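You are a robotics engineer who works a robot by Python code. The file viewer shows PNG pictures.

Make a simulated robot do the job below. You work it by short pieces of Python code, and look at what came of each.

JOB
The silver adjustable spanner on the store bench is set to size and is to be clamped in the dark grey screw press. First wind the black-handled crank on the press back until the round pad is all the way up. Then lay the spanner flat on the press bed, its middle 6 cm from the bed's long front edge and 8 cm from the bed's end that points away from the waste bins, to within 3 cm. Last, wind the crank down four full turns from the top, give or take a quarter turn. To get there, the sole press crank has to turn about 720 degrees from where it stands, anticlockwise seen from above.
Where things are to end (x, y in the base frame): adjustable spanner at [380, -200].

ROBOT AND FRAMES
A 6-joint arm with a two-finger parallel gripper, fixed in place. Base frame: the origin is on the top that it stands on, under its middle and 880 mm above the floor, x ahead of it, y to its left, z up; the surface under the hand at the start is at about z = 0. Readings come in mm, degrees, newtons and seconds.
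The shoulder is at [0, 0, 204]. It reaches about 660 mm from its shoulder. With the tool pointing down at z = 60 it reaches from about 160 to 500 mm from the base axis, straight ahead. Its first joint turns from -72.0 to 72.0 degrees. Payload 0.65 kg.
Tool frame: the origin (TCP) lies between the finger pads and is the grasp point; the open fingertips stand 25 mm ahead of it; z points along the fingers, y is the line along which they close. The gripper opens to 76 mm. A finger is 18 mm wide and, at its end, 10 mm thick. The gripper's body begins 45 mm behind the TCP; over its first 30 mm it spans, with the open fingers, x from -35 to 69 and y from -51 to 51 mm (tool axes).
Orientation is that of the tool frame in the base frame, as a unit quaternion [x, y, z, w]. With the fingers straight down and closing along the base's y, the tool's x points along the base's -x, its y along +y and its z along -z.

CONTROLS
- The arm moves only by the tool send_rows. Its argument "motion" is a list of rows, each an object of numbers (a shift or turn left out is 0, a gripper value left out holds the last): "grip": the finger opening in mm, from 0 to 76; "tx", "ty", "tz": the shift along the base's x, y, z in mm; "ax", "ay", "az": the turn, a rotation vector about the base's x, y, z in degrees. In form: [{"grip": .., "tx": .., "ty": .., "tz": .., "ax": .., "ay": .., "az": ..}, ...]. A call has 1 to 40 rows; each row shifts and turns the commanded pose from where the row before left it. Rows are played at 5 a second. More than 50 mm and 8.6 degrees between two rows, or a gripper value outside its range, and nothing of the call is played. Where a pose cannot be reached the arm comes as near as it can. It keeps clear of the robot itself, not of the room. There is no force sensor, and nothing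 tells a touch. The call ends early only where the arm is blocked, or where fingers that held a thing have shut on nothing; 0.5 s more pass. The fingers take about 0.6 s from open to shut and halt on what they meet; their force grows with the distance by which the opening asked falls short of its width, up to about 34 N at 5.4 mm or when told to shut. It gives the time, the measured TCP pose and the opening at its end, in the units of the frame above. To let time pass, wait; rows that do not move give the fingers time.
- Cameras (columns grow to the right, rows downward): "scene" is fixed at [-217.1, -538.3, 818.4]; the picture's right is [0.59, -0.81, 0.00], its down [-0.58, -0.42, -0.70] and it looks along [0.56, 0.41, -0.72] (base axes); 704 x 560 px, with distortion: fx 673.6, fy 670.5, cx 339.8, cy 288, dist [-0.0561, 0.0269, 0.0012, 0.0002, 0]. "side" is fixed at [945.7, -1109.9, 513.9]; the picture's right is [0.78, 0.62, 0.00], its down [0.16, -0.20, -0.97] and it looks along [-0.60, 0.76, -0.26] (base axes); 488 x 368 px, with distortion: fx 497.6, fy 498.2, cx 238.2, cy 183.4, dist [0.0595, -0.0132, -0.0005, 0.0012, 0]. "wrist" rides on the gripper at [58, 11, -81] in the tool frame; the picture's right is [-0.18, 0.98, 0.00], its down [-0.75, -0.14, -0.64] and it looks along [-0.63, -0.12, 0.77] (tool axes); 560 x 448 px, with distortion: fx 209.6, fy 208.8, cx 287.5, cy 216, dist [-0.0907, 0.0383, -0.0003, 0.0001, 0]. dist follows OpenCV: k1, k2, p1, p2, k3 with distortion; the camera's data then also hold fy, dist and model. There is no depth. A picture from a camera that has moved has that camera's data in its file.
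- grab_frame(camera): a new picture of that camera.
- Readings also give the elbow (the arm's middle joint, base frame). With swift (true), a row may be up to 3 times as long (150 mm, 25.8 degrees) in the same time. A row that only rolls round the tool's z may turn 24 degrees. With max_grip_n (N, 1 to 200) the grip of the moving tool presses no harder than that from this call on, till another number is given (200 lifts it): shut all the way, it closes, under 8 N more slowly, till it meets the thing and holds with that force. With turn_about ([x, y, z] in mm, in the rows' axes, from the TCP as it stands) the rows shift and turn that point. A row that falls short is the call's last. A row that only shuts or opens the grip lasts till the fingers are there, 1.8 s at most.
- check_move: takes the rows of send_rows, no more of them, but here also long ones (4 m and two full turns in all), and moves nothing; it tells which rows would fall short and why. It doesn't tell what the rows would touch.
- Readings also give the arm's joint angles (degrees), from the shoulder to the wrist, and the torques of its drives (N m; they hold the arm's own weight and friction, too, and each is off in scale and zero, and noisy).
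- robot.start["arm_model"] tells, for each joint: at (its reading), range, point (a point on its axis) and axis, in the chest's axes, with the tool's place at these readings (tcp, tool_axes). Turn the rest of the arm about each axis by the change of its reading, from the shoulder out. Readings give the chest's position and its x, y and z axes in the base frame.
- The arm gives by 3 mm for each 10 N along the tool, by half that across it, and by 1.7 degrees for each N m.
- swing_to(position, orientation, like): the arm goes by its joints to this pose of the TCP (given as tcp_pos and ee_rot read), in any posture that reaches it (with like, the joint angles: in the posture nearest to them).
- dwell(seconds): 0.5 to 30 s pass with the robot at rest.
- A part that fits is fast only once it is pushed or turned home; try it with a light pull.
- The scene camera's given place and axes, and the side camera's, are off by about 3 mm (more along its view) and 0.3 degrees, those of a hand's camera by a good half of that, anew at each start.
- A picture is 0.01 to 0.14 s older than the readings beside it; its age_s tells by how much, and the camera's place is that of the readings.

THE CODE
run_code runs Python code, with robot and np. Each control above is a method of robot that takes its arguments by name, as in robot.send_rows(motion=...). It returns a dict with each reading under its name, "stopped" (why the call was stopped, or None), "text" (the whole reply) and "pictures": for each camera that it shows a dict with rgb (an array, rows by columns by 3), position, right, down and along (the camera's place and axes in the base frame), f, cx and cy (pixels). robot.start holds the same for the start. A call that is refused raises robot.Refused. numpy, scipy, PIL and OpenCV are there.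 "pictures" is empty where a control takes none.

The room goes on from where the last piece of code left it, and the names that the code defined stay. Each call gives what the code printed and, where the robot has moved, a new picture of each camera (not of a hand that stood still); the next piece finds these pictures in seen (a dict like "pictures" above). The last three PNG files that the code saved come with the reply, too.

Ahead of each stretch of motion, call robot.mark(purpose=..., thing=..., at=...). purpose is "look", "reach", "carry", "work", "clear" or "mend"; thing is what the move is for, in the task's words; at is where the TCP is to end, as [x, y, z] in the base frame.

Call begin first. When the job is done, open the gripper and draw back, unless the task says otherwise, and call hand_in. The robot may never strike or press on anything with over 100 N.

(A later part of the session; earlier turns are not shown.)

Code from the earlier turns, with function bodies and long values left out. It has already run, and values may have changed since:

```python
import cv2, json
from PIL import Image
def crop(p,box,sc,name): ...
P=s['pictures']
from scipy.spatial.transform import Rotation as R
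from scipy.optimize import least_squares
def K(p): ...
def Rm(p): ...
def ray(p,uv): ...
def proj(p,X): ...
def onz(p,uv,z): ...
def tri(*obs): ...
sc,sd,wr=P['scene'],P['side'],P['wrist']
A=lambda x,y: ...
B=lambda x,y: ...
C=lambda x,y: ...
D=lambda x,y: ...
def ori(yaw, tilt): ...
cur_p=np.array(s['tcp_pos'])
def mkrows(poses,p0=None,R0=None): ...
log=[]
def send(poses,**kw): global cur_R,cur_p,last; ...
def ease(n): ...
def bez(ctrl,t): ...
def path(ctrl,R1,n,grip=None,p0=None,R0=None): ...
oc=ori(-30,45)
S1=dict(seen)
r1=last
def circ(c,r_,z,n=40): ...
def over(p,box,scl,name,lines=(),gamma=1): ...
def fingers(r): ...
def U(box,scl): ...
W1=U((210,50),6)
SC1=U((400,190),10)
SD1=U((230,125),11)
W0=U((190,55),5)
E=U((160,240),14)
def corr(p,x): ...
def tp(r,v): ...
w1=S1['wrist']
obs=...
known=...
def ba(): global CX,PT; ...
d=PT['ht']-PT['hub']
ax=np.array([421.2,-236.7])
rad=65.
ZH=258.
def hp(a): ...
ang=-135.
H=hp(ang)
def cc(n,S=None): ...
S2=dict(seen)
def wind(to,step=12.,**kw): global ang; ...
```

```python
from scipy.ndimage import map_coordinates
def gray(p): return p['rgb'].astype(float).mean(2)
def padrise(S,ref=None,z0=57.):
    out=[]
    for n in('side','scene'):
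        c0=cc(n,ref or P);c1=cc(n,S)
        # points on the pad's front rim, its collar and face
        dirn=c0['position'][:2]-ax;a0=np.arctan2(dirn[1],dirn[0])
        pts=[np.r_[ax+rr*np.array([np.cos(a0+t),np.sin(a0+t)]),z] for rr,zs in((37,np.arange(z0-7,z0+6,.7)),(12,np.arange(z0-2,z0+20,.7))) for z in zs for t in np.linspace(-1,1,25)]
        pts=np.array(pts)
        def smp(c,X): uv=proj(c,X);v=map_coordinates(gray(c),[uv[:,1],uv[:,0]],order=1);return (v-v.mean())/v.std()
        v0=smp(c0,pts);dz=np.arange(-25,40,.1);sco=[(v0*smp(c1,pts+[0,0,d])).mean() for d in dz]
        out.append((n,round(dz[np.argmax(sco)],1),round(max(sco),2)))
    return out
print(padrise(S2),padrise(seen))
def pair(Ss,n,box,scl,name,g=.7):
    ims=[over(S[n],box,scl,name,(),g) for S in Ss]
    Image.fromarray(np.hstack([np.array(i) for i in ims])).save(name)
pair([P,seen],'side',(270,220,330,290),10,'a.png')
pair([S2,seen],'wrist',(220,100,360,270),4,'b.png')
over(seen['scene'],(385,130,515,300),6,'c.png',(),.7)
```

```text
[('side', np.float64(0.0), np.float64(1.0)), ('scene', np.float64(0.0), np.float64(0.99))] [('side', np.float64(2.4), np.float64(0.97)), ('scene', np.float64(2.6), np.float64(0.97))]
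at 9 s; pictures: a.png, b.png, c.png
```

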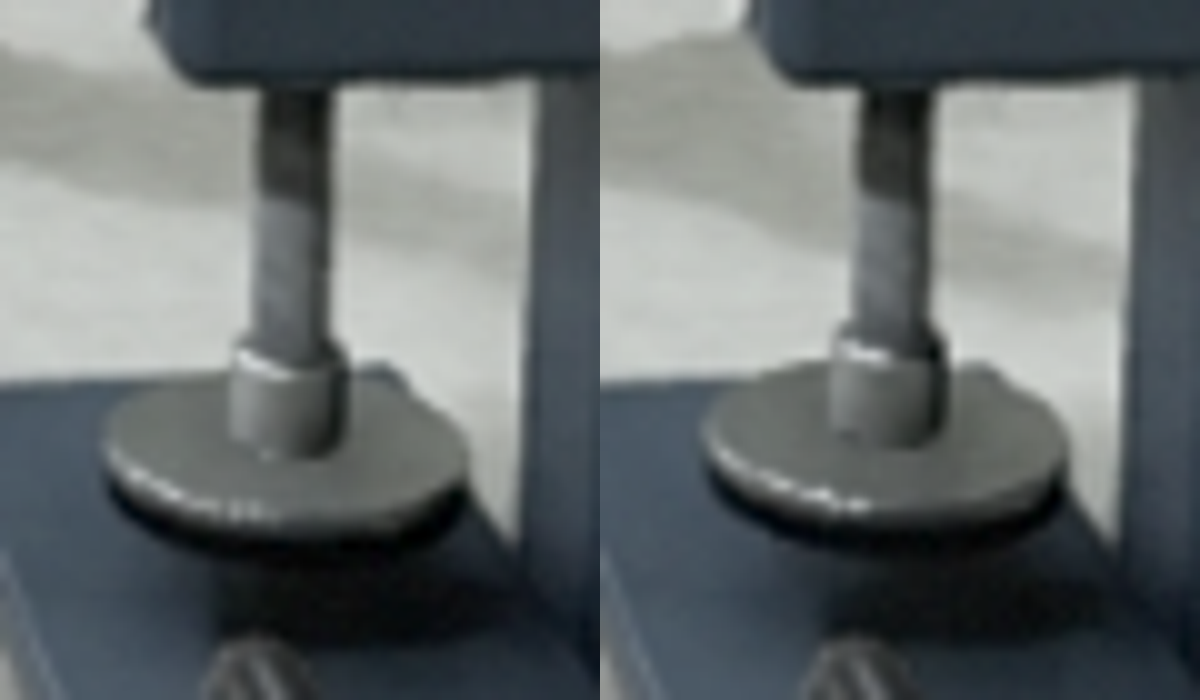

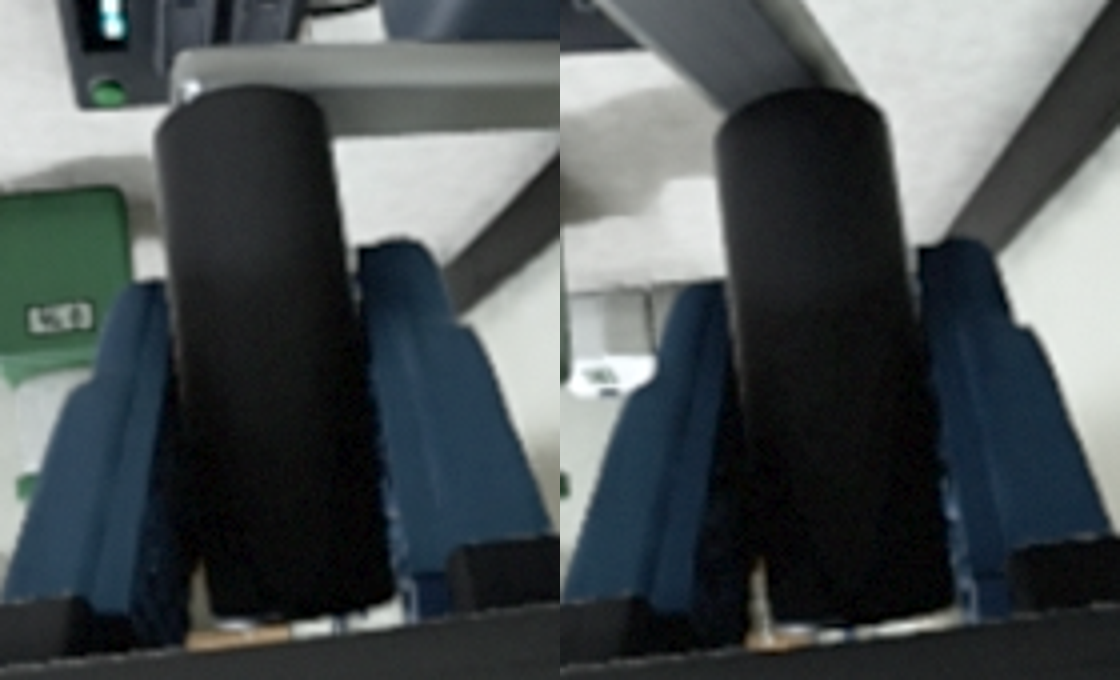

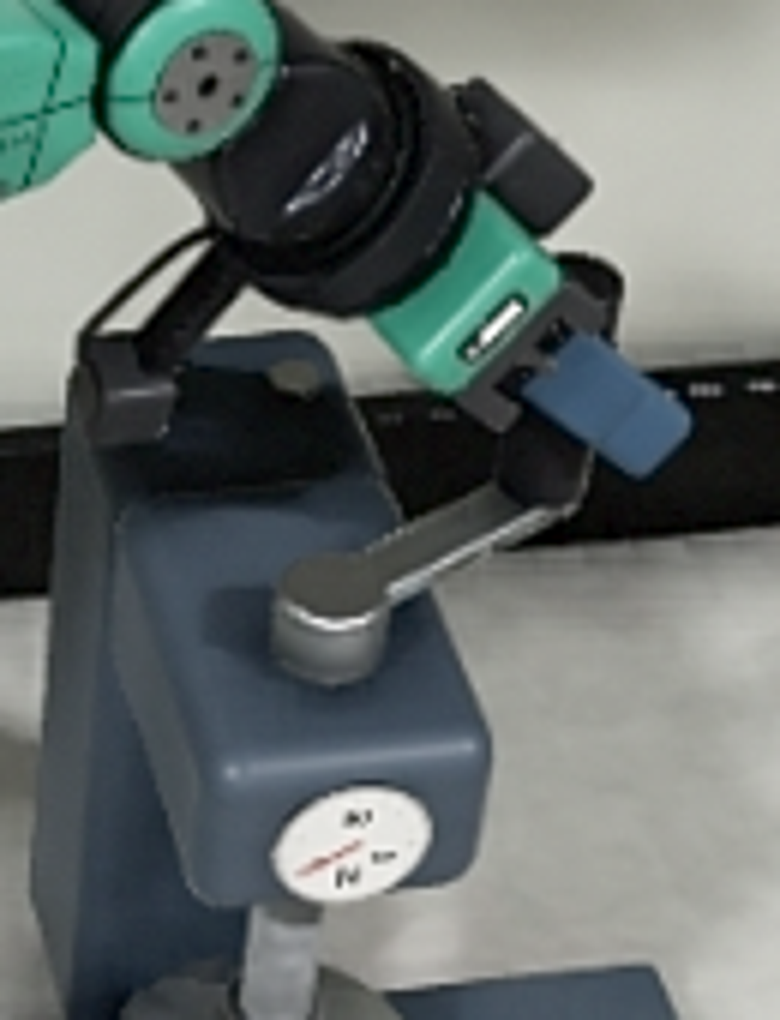

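```python
r=wind(285,15)
print(padrise(r['pictures']) if 'side' in r['pictures'] else r['pictures'].keys())
if r['stopped'] is None and np.linalg.norm(np.array(r['tcp_pos'])-cur_p)<5 and r['finger_gap']>20:
    r=wind(555,15)
    print(padrise(r['pictures']) if 'side' in r['pictures'] else r['pictures'].keys())
```

```text
t 13.5 stop None tcp [436.3, -306.9, 257.1] err [-1.7 -7.4 -0.9] rot [0.2 0.2 0.2] gap 21.4 tq [-12.38, -9.25, -0.21, -4.87, 2.57, 1.33, 0.19]
cmd 285 lag -2.860659113670465 rad 71.80564044697324
dict_keys([])
at 13 s; pictures: scene, wrist, side
```

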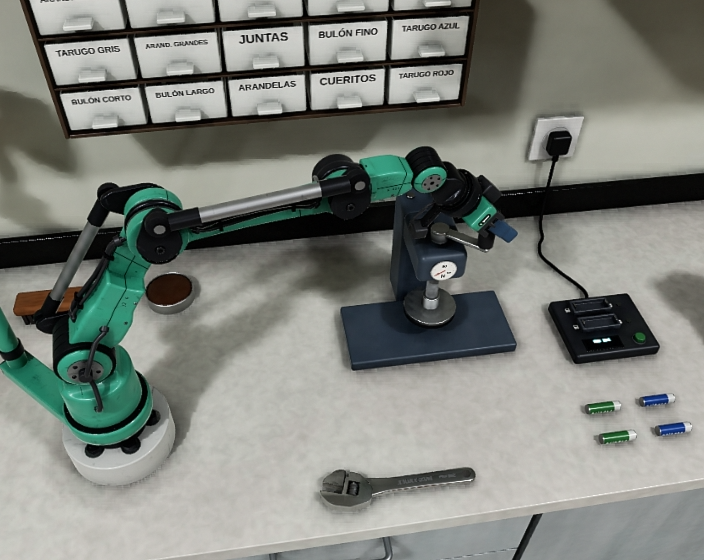

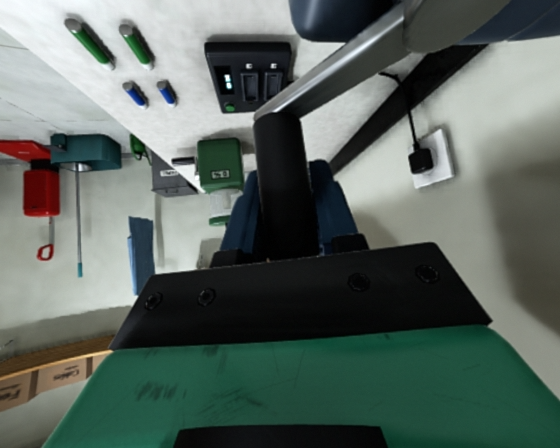

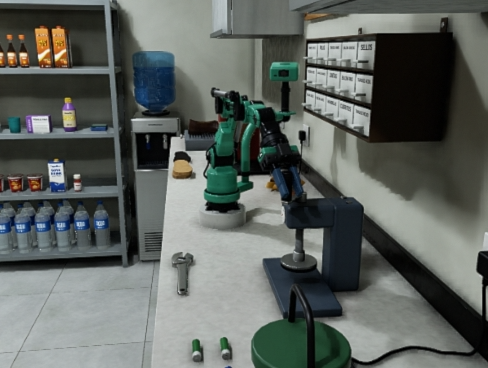

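```python
S3=dict(seen);r3=last
print(padrise(seen))
print(last['text'])
pair([S2,seen],'wrist',(220,90,360,270),5,'a.png',.45)
pair([S2,seen],'scene',(330,170,530,380),3,'b.png')
for n,b in(('scene',(335,295,525,375)),('side',(258,195,370,320))):
    g0=gray(S2[n])[b[1]:b[3],b[0]:b[2]];g1=gray(seen[n])[b[1]:b[3],b[0]:b[2]]
    print(n,cv2.phaseCorrelate(g0,g1))
T=np.array(last['tcp_pos'])
over(cc('wrist'),(220,0,520,270),4,'c.png',[circ(T,11,220),circ(T,11,280),circ(ax,12.5,221)],.5)
```

```text
[('side', np.float64(8.8), np.float64(0.98)), ('scene', np.float64(9.2), np.float64(0.97))]
time: 13.5
tcp_pos: [436.3, -306.9, 257.1]
ee_rot: [0.238, 0.893, -0.097, 0.368]
finger_gap: 21.4
joint angles: [36.6, 35.6, 0.0, 87.7, 6.8, 45.5, -9.6]
joint torques: [-12.38, -9.25, -0.21, -4.87, 2.57, 1.33, 0.19]
elbow: [91.3, -67.6, 364.6]
joints allow a turn about the tool's z of: [180.0, -160.0]
chest position: [0.1, 0.5, 204.2]
chest axes: [[1.0, -0.0001, 0.0], [0.0001, 1.0, 0.0001], [0.0, -0.0001, 1.0]]
scene ((0.2631234944302605, -3.701919229351894), 0.5746409983689978)
side ((0.008786232566571073, 0.44886796898007475), 0.6133228686646962)
at 13 s; pictures: a.png, b.png, c.png
```

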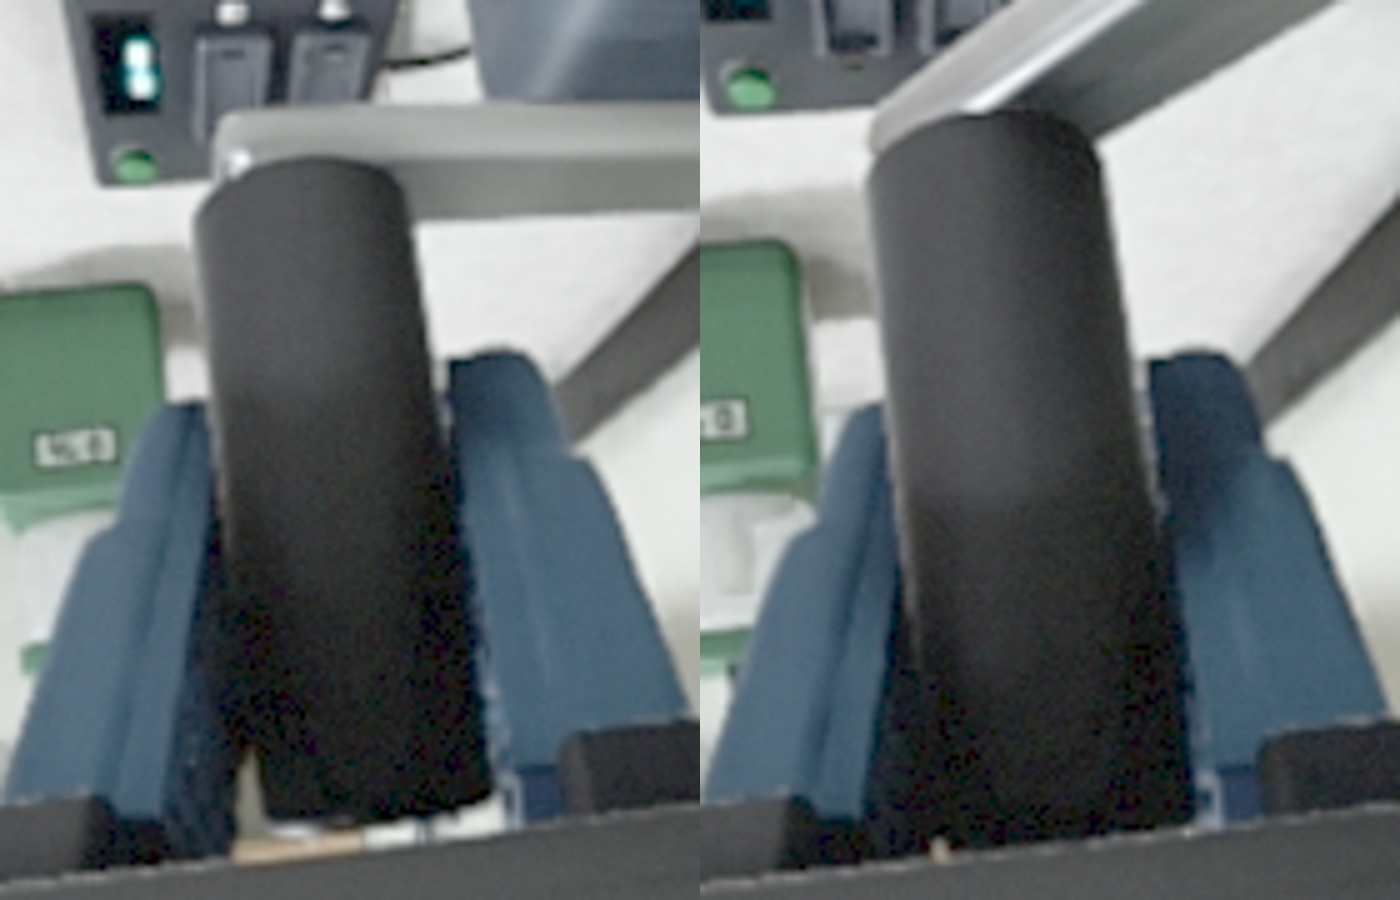

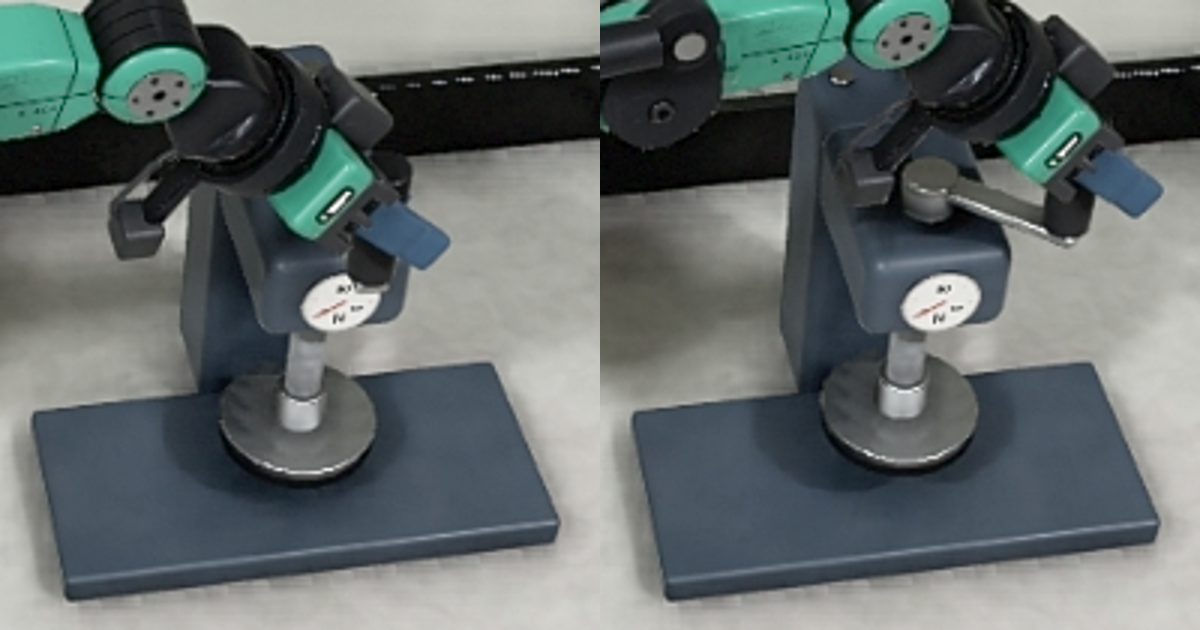

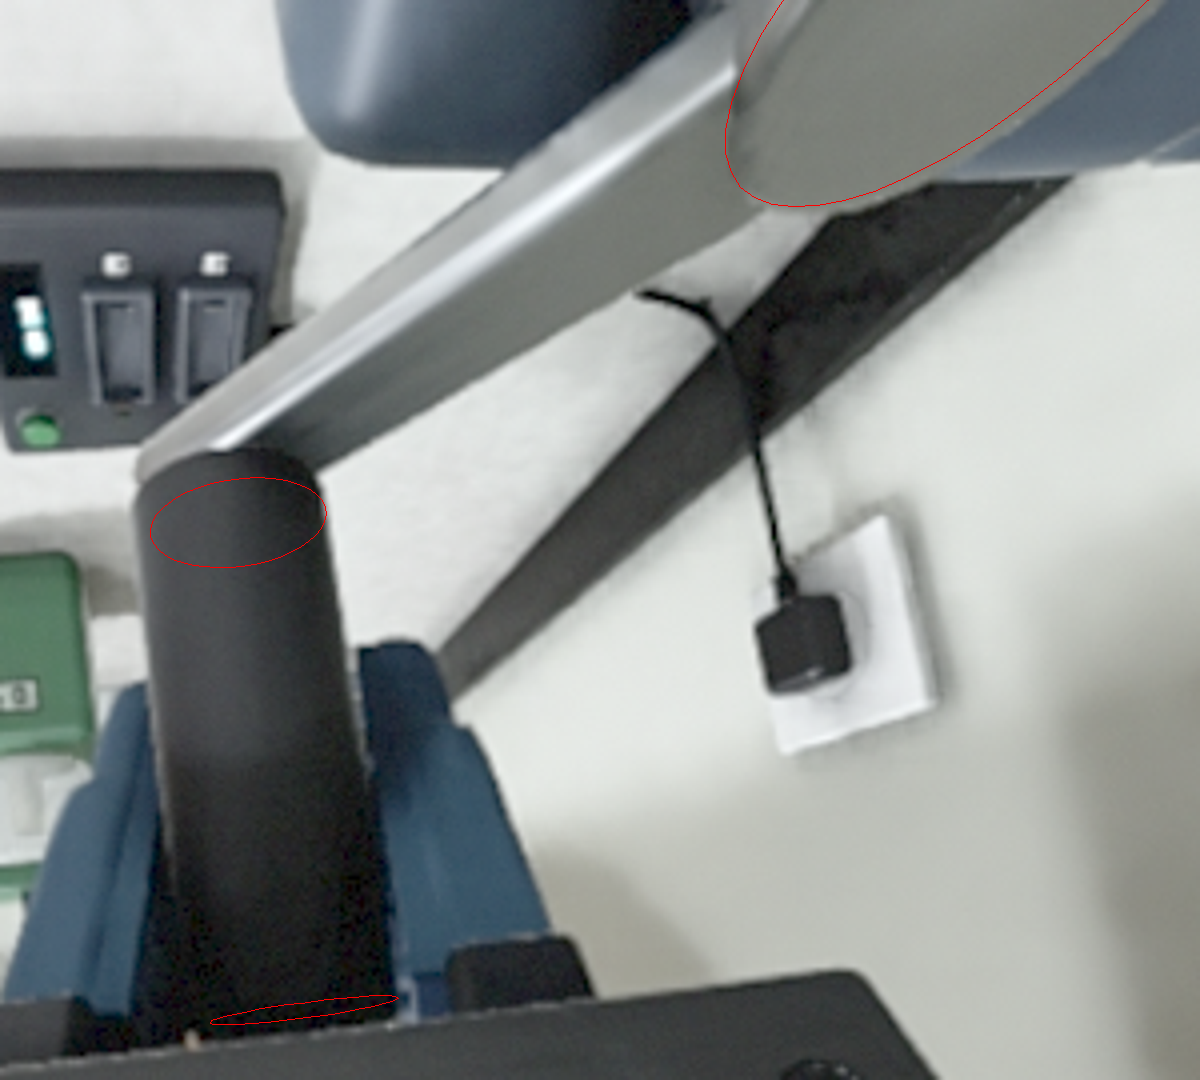

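```python
def grab(n,k=1):
    ps=[robot.grab_frame(camera=n)['pictures'][n] for _ in range(k)]
    p=dict(ps[-1]);p['rgb']=np.mean([q['rgb'] for q in ps],0);return p
wa=grab('wrist',6)
def enh(p,box,scl,lo,hi):
    g=np.clip((gray(p)[box[1]:box[3],box[0]:box[2]]-lo)/(hi-lo),0,1)*255
    return cv2.resize(g.astype(np.uint8),None,fx=scl,fy=scl,interpolation=cv2.INTER_CUBIC)
Image.fromarray(np.hstack([enh(p,(245,100,330,265),6,0,50) for p in(S2['wrist'],wa)])).save('a.png')
eo=np.array([np.cos(np.radians(-30)),np.sin(np.radians(-30)),0]);el=np.array([-eo[1],eo[0],0])
def slip(p,r):
    c=corr(p,CX['wrist']);g=gray(p);T=np.array(r['tcp_pos']);best=[]
    t=np.radians(np.linspace(95,205,23));dv=np.c_[np.cos(t),np.sin(t),0*t]
    for s_ in np.arange(-20,20,.25):
        X=T+s_*eo+11*dv;X[:,2]=220;uv=proj(c,X)
        a=map_coordinates(g,[uv[:,1]-1.2,uv[:,0]],order=1);b=map_coordinates(g,[uv[:,1]+1.2,uv[:,0]],order=1)
        best.append((np.median(np.log((a+8)/(b+8))*(b<60)),s_))
    s_=max(best)[1];h=(T+s_*eo)[:2]-ax
    return s_,np.degrees(np.arctan2(h[1],h[0])),np.hypot(*h)
print(slip(S2['wrist'],log[1][2]),slip(wa,r3))
```

```text
(np.float64(4.0), np.float64(-131.19320131784036), np.float64(64.58531296980243)) (np.float64(-6.5), np.float64(-81.94828859746055), np.float64(67.61656019968122))
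at 13 s; pictures: a.png
```

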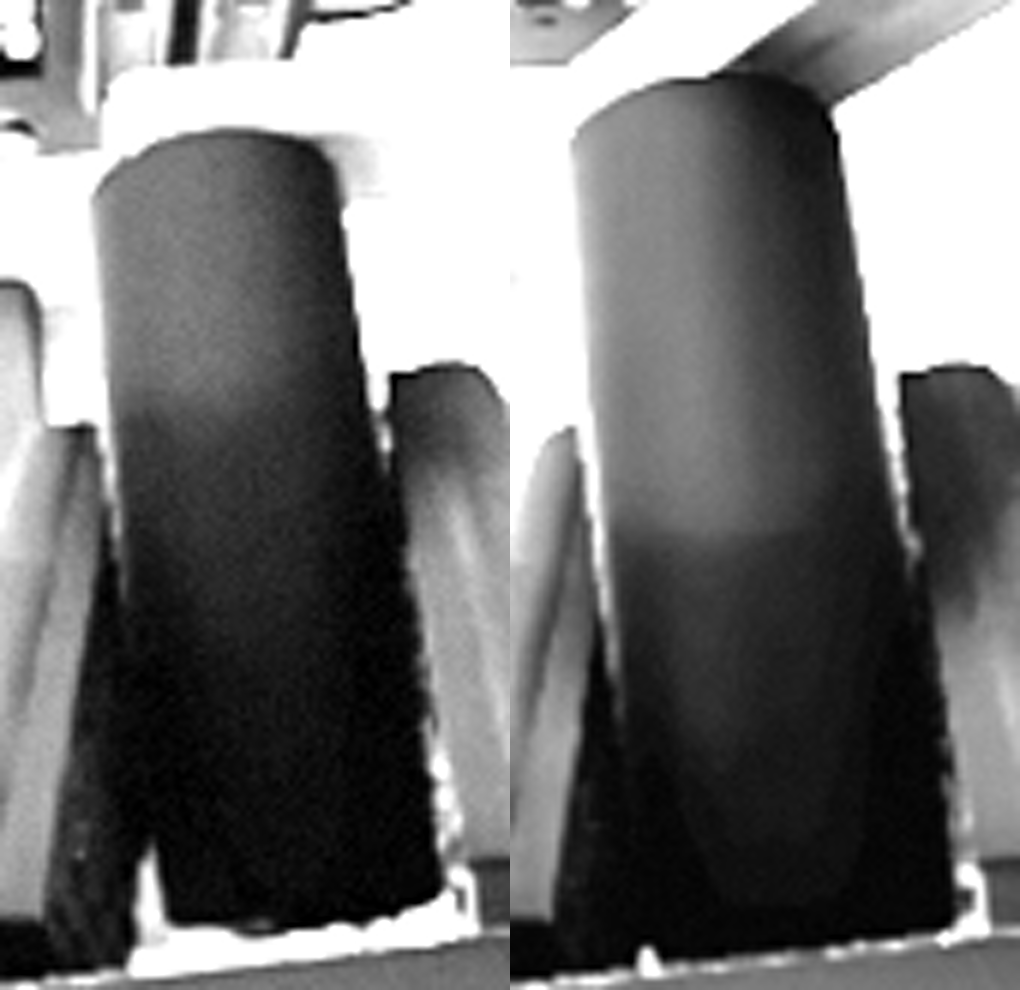

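```python
from scipy.optimize import brentq
def sim(off,mu=.8,N=25,Fr=2,k=3.2,shrink=1.5,a0=-135,a1=-135+1080,d=.5):
    # frame: x outward (yaw -30), y lateral; angle phi = crank angle+30
    kt=40.;th=np.radians(a0+30);f=np.zeros(2);out=[];x=65*np.cos(th);xc0=x
    for a in np.arange(a0,a1,d):
        ph=np.radians(a+30);o=off(a);c=(65-shrink)*np.array([np.cos(ph),np.sin(ph)])+o
        def st(t):
            L=k*(c[1]-65*np.sin(t));Nn=np.array([N-L/2,N+L/2]) if abs(L)<2*N else np.array([max(-L,0),max(L,0)])
            dx=65*(np.cos(t)-np.cos(th))+np.array([-11,11])*(t-th)
            ff=lambda xx:np.clip(f+kt*(xx-x-dx),-mu*Nn,mu*Nn)
            xx=brentq(lambda xx:k*(c[0]-xx)-ff(xx).sum(),c[0]-200,c[0]+200)
            F=ff(xx);return L*np.cos(t)-F.sum()*np.sin(t)+11*(F[1]-F[0])/65-Fr,xx,F,L
        t=th
        if st(t)[0]>0:
            t2=t
            while st(t2)[0]>0: t2+=.01
            t=brentq(lambda q:st(q)[0],t2-.01,t2)
        _,xn,fn,L=st(t);x,f,th=xn,fn,t
        out.append((a,np.degrees(th)-30,65*np.cos(th)-x,L,f.sum()))
    return np.array(out)
for mu in(.5,.8,1.1):
    o=sim(lambda a:np.zeros(2),mu,a1=460,d=1)
    print(mu,'peak',np.hypot(o[:,3],o[:,4]).max().round(1),np.abs(o[:,2]).max().round(1),o[o[:,0]==-15],o[o[:,0]==285])
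```

```text
0.5 peak 44.3 17.8 [[-15.  -17.    1.1   5.7  -2.9]] [[285.  269.8 -17.2  36.8 -14.6]]
0.8 peak 57.5 19.6 [[-15.  -16.6  -2.1   4.3 -12.8]] [[285.  272.6 -13.8  31.6 -12.4]]
1.1 peak 63.0 19.4 [[-15.  -16.2  -5.2   2.9 -22.2]] [[285.  275.  -10.4  26.7  -9.1]]
at 13 s; pictures: none, as the robot has not moved
```

```python
import itertools,time
t0=time.time()
for A_,p0 in [(0,0),(8,35),(10,25),(10,35),(10,45),(12,25),(12,35),(12,45)]:
    pk=[];sl=[]
    for mu,Fr,sh in itertools.product((.6,1.1),(2,5),(-1,1.5)):
        o=sim(lambda a:np.array([A_*np.sin(np.radians(a-240-p0)),0]),mu,N=15,Fr=Fr,shrink=sh,a0=p0-120,a1=p0+240,d=2)
        o=o[60:];pk.append(np.hypot(o[:,3],o[:,4]).max());sl.append(np.abs(o[:,2]).max())
    print(A_,p0,np.array(pk),np.array(sl))
print(time.time()-t0)
```

```text
0 0 [25.9 46.2 33.5 52.5 38.8 63.1 45.9 68.6] [12.4 17.7 14.6 19.  14.4 20.  16.1 20.8]
8 35 [12.4 26.7 17.9 30.4 17.2 34.3 21.7 37.1] [ 9.2 11.2 10.5 12.4 11.3 14.1 12.7 14.9]
10 25 [ 8.3 20.4 12.9 24.  12.2 25.9 16.4 28.1] [11.4 10.4 11.7 11.9 12.9 13.6 14.  14.4]
10 35 [ 8.7 22.3 13.6 26.1 12.1 27.  16.4 29.9] [11.2  9.7 11.3 11.2 12.1 12.6 13.1 13.7]
10 45 [ 9.8 24.7 14.9 28.6 12.6 29.8 17.  32.1] [11.   9.  10.9 10.6 11.7 11.9 12.1 12.9]
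12 25 [ 6.  16.   9.6 18.8  9.3 18.7 12.9 21.6] [13.4 10.8 13.6 11.3 14.5 13.1 15.2 14.3]
12 35 [ 6.2 18.1  9.7 21.1  9.  20.6 12.5 23. ] [13.1 10.4 13.2 10.6 14.  12.  14.6 13.2]
12 45 [ 6.4 20.7 10.6 24.1  9.  23.4 12.6 25.6] [12.9  9.9 12.9 10.  13.7 10.9 14.  12.1]
17.506035566329956
at 13 s; pictures: none, as the robot has not moved
```

```python
AMP=11.;PH0=30.
def hq(a,sgn,extra=0.,rr=65.6):
    p=np.r_[ax+rr*np.array([np.cos(np.radians(a)),np.sin(np.radians(a))]),ZH]
    return p+eo*(AMP*np.sin(np.radians(a-240-sgn*PH0))+extra)
def wind(to,step=12.,extra=lambda a:0.,**kw):
    global ang
    d=to-ang;sgn=np.sign(d);n=max(2,int(np.ceil(abs(d)/step))+1)
    w=np.ones(n);w[0]=w[-1]=.5
    aa=ang+d*np.cumsum(w)/w.sum()
    r=send([(hq(a,sgn,extra(a)),oc) for a in aa],**kw);ang=to
    return r
def state():
    S={n:grab(n) for n in('scene','side','wrist')}
    s_=slip(S['wrist'],last)[0]-4;h=(np.array(last['tcp_pos'])+s_*eo)[:2]-ax
    a=np.degrees(np.arctan2(h[1],h[0]));a=ang+(a-ang+180)%360-180
    print('cmd',ang,'shift',s_,'crank',round(a,1),'rad',round(np.hypot(*h),1),'pad',[(float(x[1]),float(x[2])) for x in padrise(S)])
    return S,s_,a
ang=277.
robot.mark(purpose='work',thing='press crank, wound back until the pad is up',at=hq(585,1).tolist())
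r=wind(460,12,extra=lambda a:9.5*np.clip((370-a)/(370-285),0,1),max_grip_n=15)
S4,_,_=state()
```

```text
t 17.2 stop None tcp [410.6, -172.2, 256.6] err [ 2.4 -1.1 -1.4] rot [-0.   0.   0.1] gap 22.0 tq [-0.18, -7.39, -0.27, -5.19, 0.23, 0.24, 0.12]
cmd 460 shift 1.25 crank 458.5 rad 64.6 pad [(13.0, 0.98), (13.4, 0.97)]
at 17 s; pictures: scene, wrist, side
```

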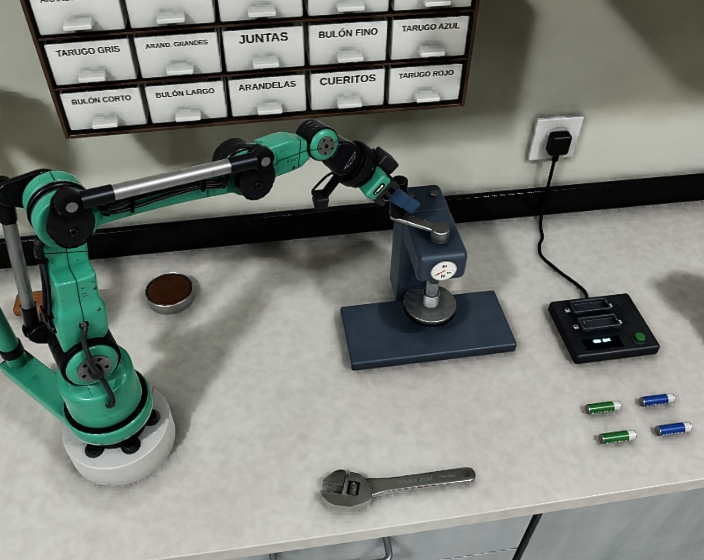

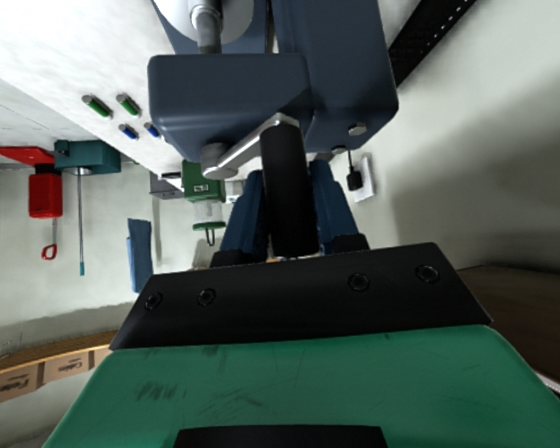

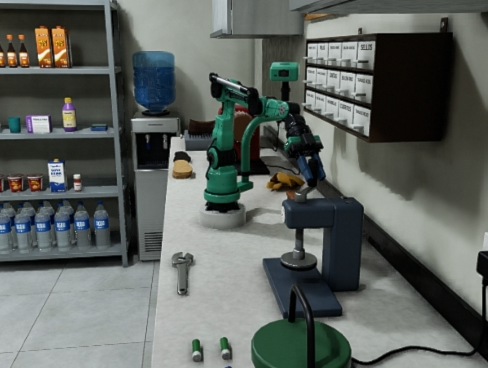

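```python
aa=[466,478,490,502,514,526,538,550,560,569,576,582,587,591,594]
r=send([(hq(a,1),oc) for a in aa]);ang=594.
S5,_,_=state()
pair([S2,S5],'wrist',(220,60,440,270),3,'a.png',.6)
pair([S2,S5],'scene',(400,200,500,340),6,'b.png')
```

```text
t 20.6 stop None tcp [375.9, -284.4, 257.1] err [-1.1  2.1 -0.9] rot [0.3 0.1 0.1] gap 21.8 tq [4.35, -3.48, -0.27, -5.02, -0.68, -1.61, -0.04]
cmd 594.0 shift -0.25 crank 586.3 rad 65.8 pad [(15.7, 0.97), (15.8, 0.95)]
at 21 s; pictures: scene, wrist, side, a.png, b.png
```

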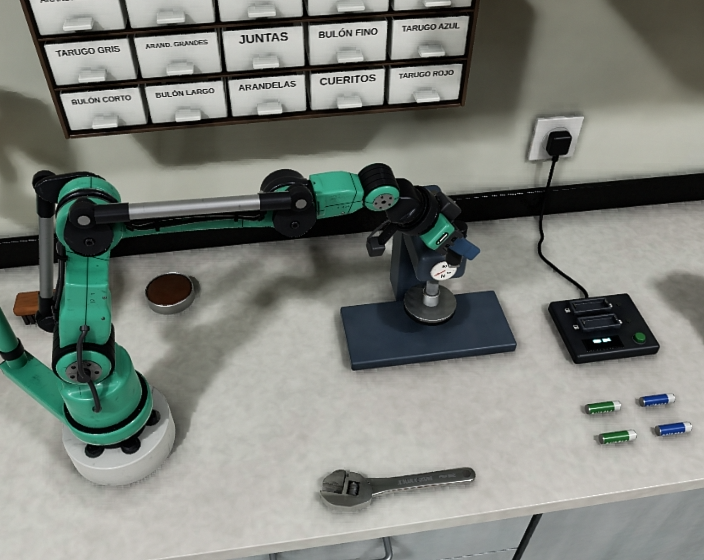

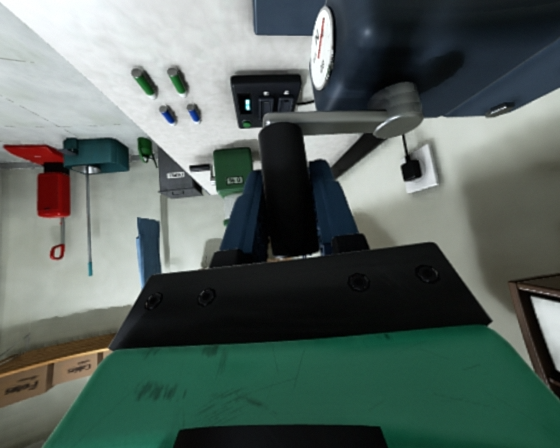

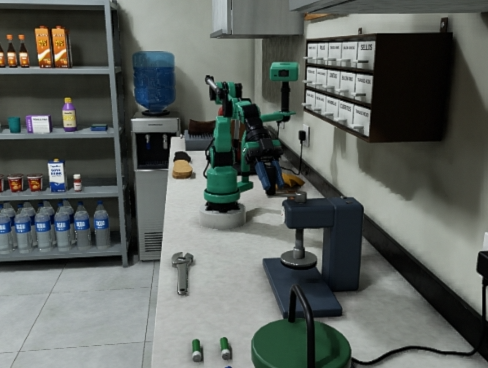

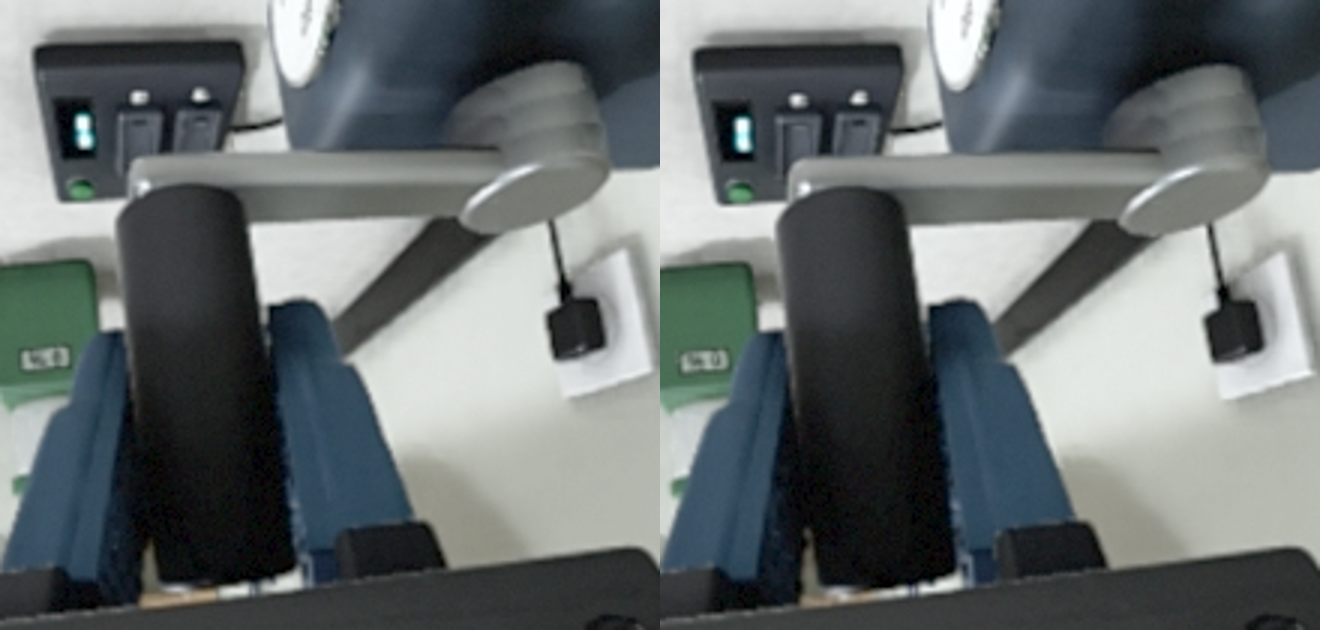

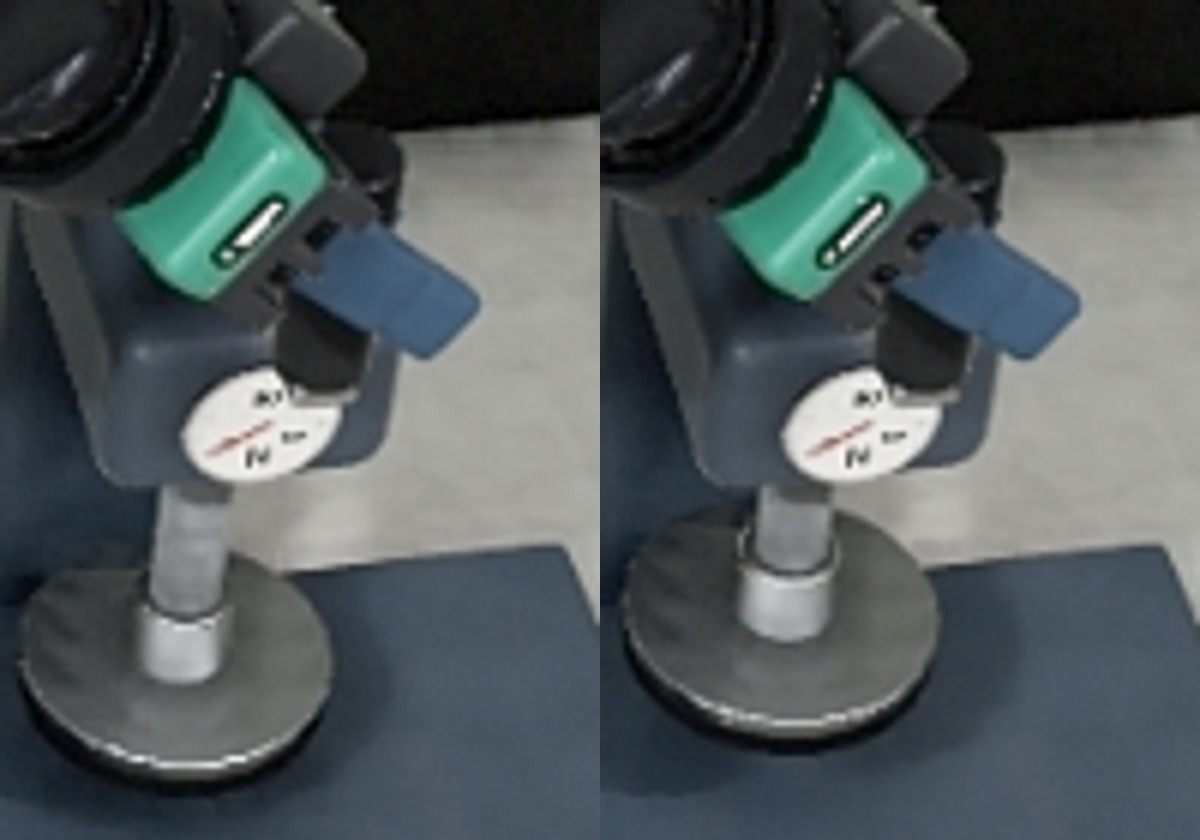

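```python
sA=corr(grab('scene',8),CX['scene']);sB=corr(grab('side',8),CX['side'])
bed=np.array([PT[n] for n in('FL','BL','BR','FR','FL')])
L=[circ(ax,40,73.5),circ(ax,40,63.5),circ(ax,40,18.5),bed]
over(sB,(268,228,332,292),16,'a.png',L,.5)
over(sA,(395,275,465,345),14,'b.png',L,.5)
eu=np.array([1,-1,0])/2**.5;ev=np.array([1,1,0])/2**.5
def ortho(p,c,z,hu,hv,scl=5,g=.7):
    u,v=np.meshgrid(np.arange(-hu*scl,hu*scl)/scl,np.arange(hv*scl,-hv*scl,-1)/scl)
    X=np.r_[c[:2],z]+u.reshape(-1,1)*eu+v.reshape(-1,1)*ev
    uv=proj(p,X).reshape(*u.shape,2).astype(np.float32)
    im=cv2.remap((255*(p['rgb']/255.)**g).astype(np.uint8),uv[...,0],uv[...,1],cv2.INTER_CUBIC)
    for a in range(0,im.shape[1],20*scl):
        for b in range(0,im.shape[0],20*scl): cv2.circle(im,(a,b),1,(255,0,0),-1)
    return im
c0=np.array([175,-345.])
Image.fromarray(np.vstack([ortho(p,c0,10,120,40,4) for p in(sA,sB,corr(wr,CX['wrist']))])).save('c.png')
```

```text
at 21 s; pictures: a.png, b.png, c.png
```

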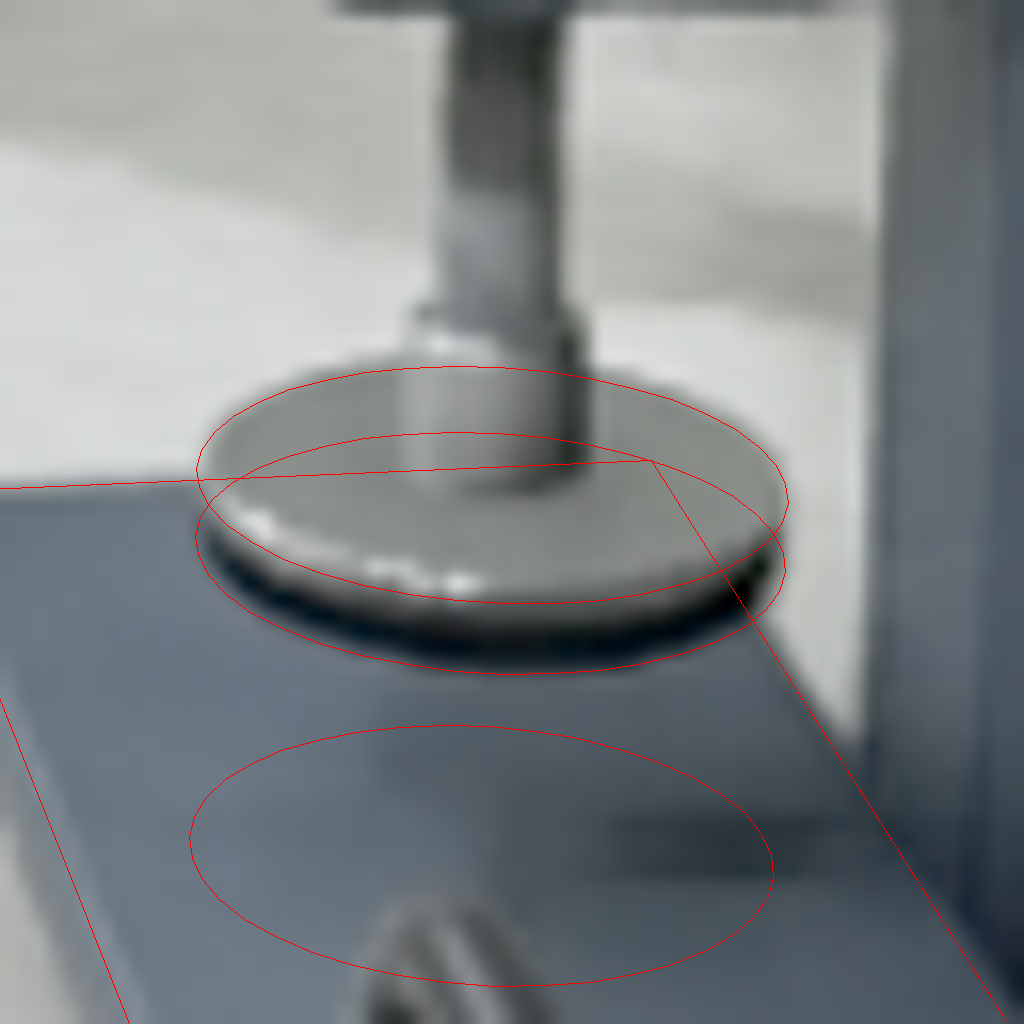

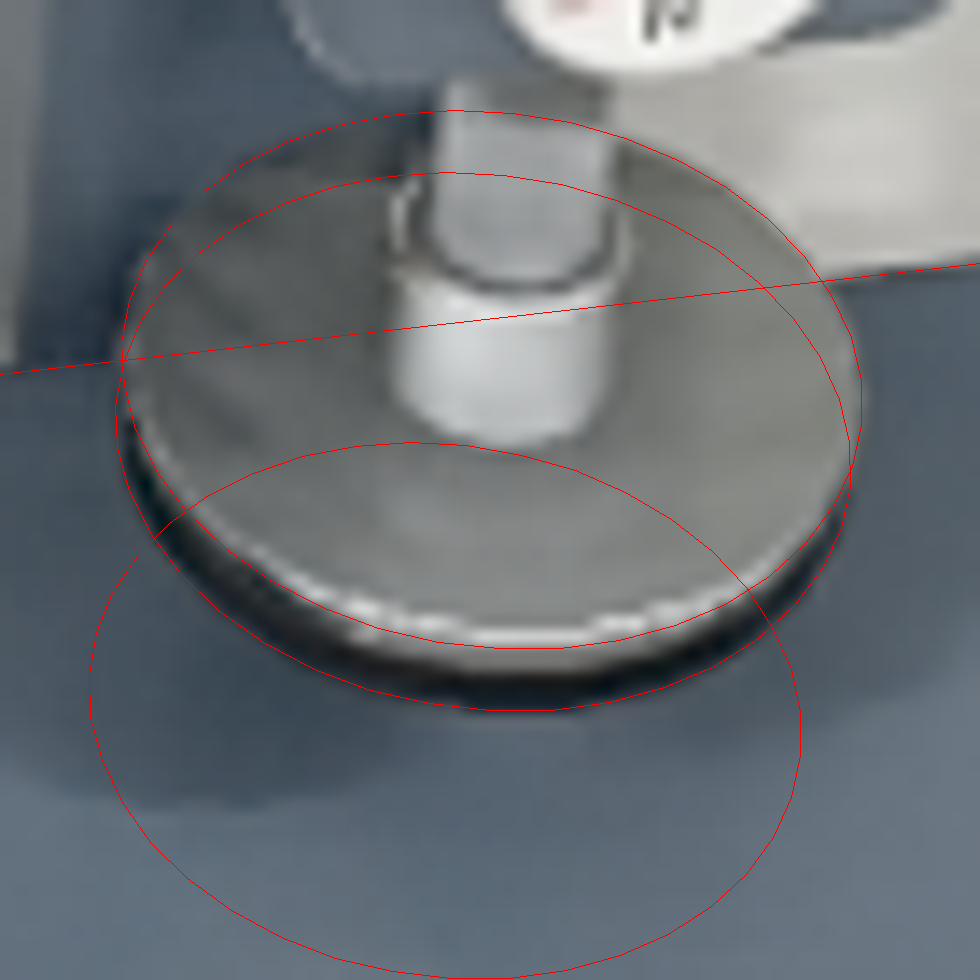

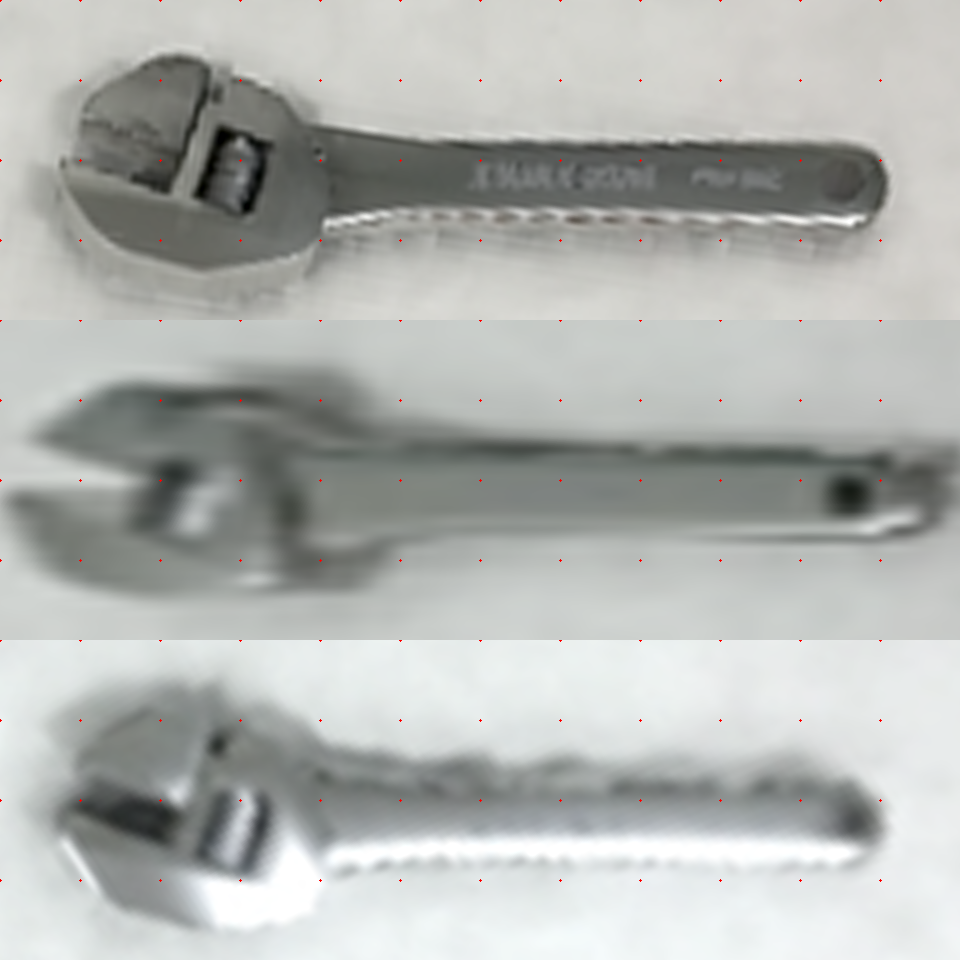

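```python
np.set_printoptions(precision=2,suppress=True,linewidth=170)
def UV(u,v,z): return np.r_[ax,z]+u*eu+v*ev
def prof(p,pts,dirn,ds):
    g=gray(p);out=[]
    for d in ds:
        uv=proj(p,np.array(pts)+d*np.array(dirn));out.append(map_coordinates(g,[uv[:,1],uv[:,0]],order=3).mean())
    return np.array(out)
try:
    import matplotlib;matplotlib.use('Agg');import matplotlib.pyplot as plt;HAVE=True
except Exception as e: HAVE=False
ez=np.array([0,0,1.])
def arc(a0,a1,r_,z): return [np.r_[ax+r_*np.array([np.cos(t),np.sin(t)]),z] for t in np.radians(np.linspace(a0,a1,30))]
aS=np.degrees(np.arctan2(*(sB['position'][:2]-ax)[::-1]));aC=np.degrees(np.arctan2(*(sA['position'][:2]-ax)[::-1]))
items=[('side bed far end z',sB,[UV(-130,v,0) for v in np.linspace(-54,-32,20)],ez,np.arange(10,30,1.)),
('side bed near end z',sB,[UV(130,v,0) for v in np.linspace(10,50,30)],ez,np.arange(-8,30,1.)),
('side pad near z',sB,arc(aS-30,aS+30,40,0),ez,np.arange(56,82,1.)),
('side pad far z',sB,arc(aS+180+22,aS+180+45,40,0)+arc(aS+180-45,aS+180-22,40,0),ez,np.arange(66,84,1.)),
('scene pad near z',sA,arc(aC-30,aC+30,40,0),ez,np.arange(56,82,1.)),
('scene bed front z',sA,[UV(u,-58,0) for u in np.linspace(-100,100,80)],ez,np.arange(-8,30,1.)),
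('scene bed back z',sA,[UV(u,58,0) for u in np.r_[np.linspace(-120,-70,30),np.linspace(70,120,30)]],ez,np.arange(10,30,1.)),
('scene bed left u',sA,[UV(0,v,19) for v in np.linspace(-45,45,40)],eu,np.arange(-138,-122,1.)),
('scene bed right u',sA,[UV(0,v,19) for v in np.linspace(-45,45,40)],eu,np.arange(122,138,1.)),
('side bed front v',sB,[UV(u,0,19) for u in np.linspace(-110,100,60)],ev,np.arange(-68,-50,1.)),
('side bed back v',sB,[UV(u,0,19) for u in np.linspace(75,120,30)],ev,np.arange(50,68,1.))]
for n,p,pts,d,ds in items:
    pr=prof(p,pts,d,ds);print(n,' '.join(f'{a:.0f}:{b:.0f}' for a,b in zip(ds,pr)))
over(sB,(165,245,200,300),18,'a.png',(),.9)
over(sA,(312,460,402,520),12,'b.png',(),.9)
over(sA,(395,455,485,515),12,'c.png',(),.9)
```

```text
side bed far end z 10:55 11:55 12:54 13:53 14:50 15:49 16:52 17:63 18:83 19:112 20:144 21:169 22:181 23:183 24:181 25:180 26:180 27:180 28:180 29:180
side bed near end z -8:113 -7:111 -6:106 -5:101 -4:98 -3:95 -2:92 -1:88 0:84 1:79 2:67 3:47 4:27 5:14 6:10 7:10 8:12 9:13 10:14 11:16 12:17 13:18 14:18 15:18 16:19 17:20 18:24 19:29 20:37 21:44 22:49 23:52 24:52 25:52 26:53 27:53 28:53 29:52
side pad near z 56:38 57:38 58:38 59:39 60:40 61:42 62:41 63:33 64:20 65:9 66:3 67:1 68:1 69:3 70:8 71:15 72:23 73:33 74:49 75:72 76:91 77:95 78:87 79:77 80:73 81:72
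side pad far z 66:74 67:74 68:75 69:75 70:75 71:73 72:71 73:74 74:89 75:117 76:151 77:178 78:189 79:188 80:183 81:180 82:179 83:178
scene pad near z 56:31 57:31 58:30 59:30 60:31 61:31 62:28 63:20 64:11 65:6 66:4 67:2 68:2 69:8 70:22 71:36 72:43 73:57 74:91 75:129 76:138 77:110 78:76 79:62 80:64 81:68
scene bed front z -8:124 -7:122 -6:120 -5:118 -4:117 -3:117 -2:115 -1:106 0:88 1:63 2:41 3:29 4:27 5:30 6:34 7:35 8:36 9:37 10:38 11:38 12:38 13:39 14:40 15:45 16:55 17:71 18:87 19:95 20:89 21:75 22:60 23:52 24:51 25:52 26:53 27:54 28:53 29:53
scene bed back z 10:49 11:48 12:48 13:48 14:48 15:46 16:42 17:40 18:47 19:70 20:101 21:127 22:137 23:135 24:130 25:127 26:127 27:128 28:128 29:128
scene bed left u -138:101 -137:98 -136:96 -135:93 -134:91 -133:90 -132:87 -131:81 -130:64 -129:44 -128:39 -127:46 -126:50 -125:51 -124:51 -123:52
scene bed right u 122:55 123:55 124:55 125:54 126:47 127:48 128:75 129:114 130:132 131:131 132:130 133:134 134:140 135:146 136:152 137:157
side bed front v -68:131 -67:130 -66:125 -65:114 -64:98 -63:84 -62:76 -61:72 -60:69 -59:69 -58:71 -57:74 -56:72 -55:65 -54:59 -53:56 -52:56 -51:56
side bed back v 50:49 51:49 52:49 53:48 54:48 55:48 56:45 57:41 58:39 59:44 60:58 61:73 62:83 63:86 64:86 65:87 66:88 67:89
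at 21 s; pictures: a.png, b.png, c.png
```

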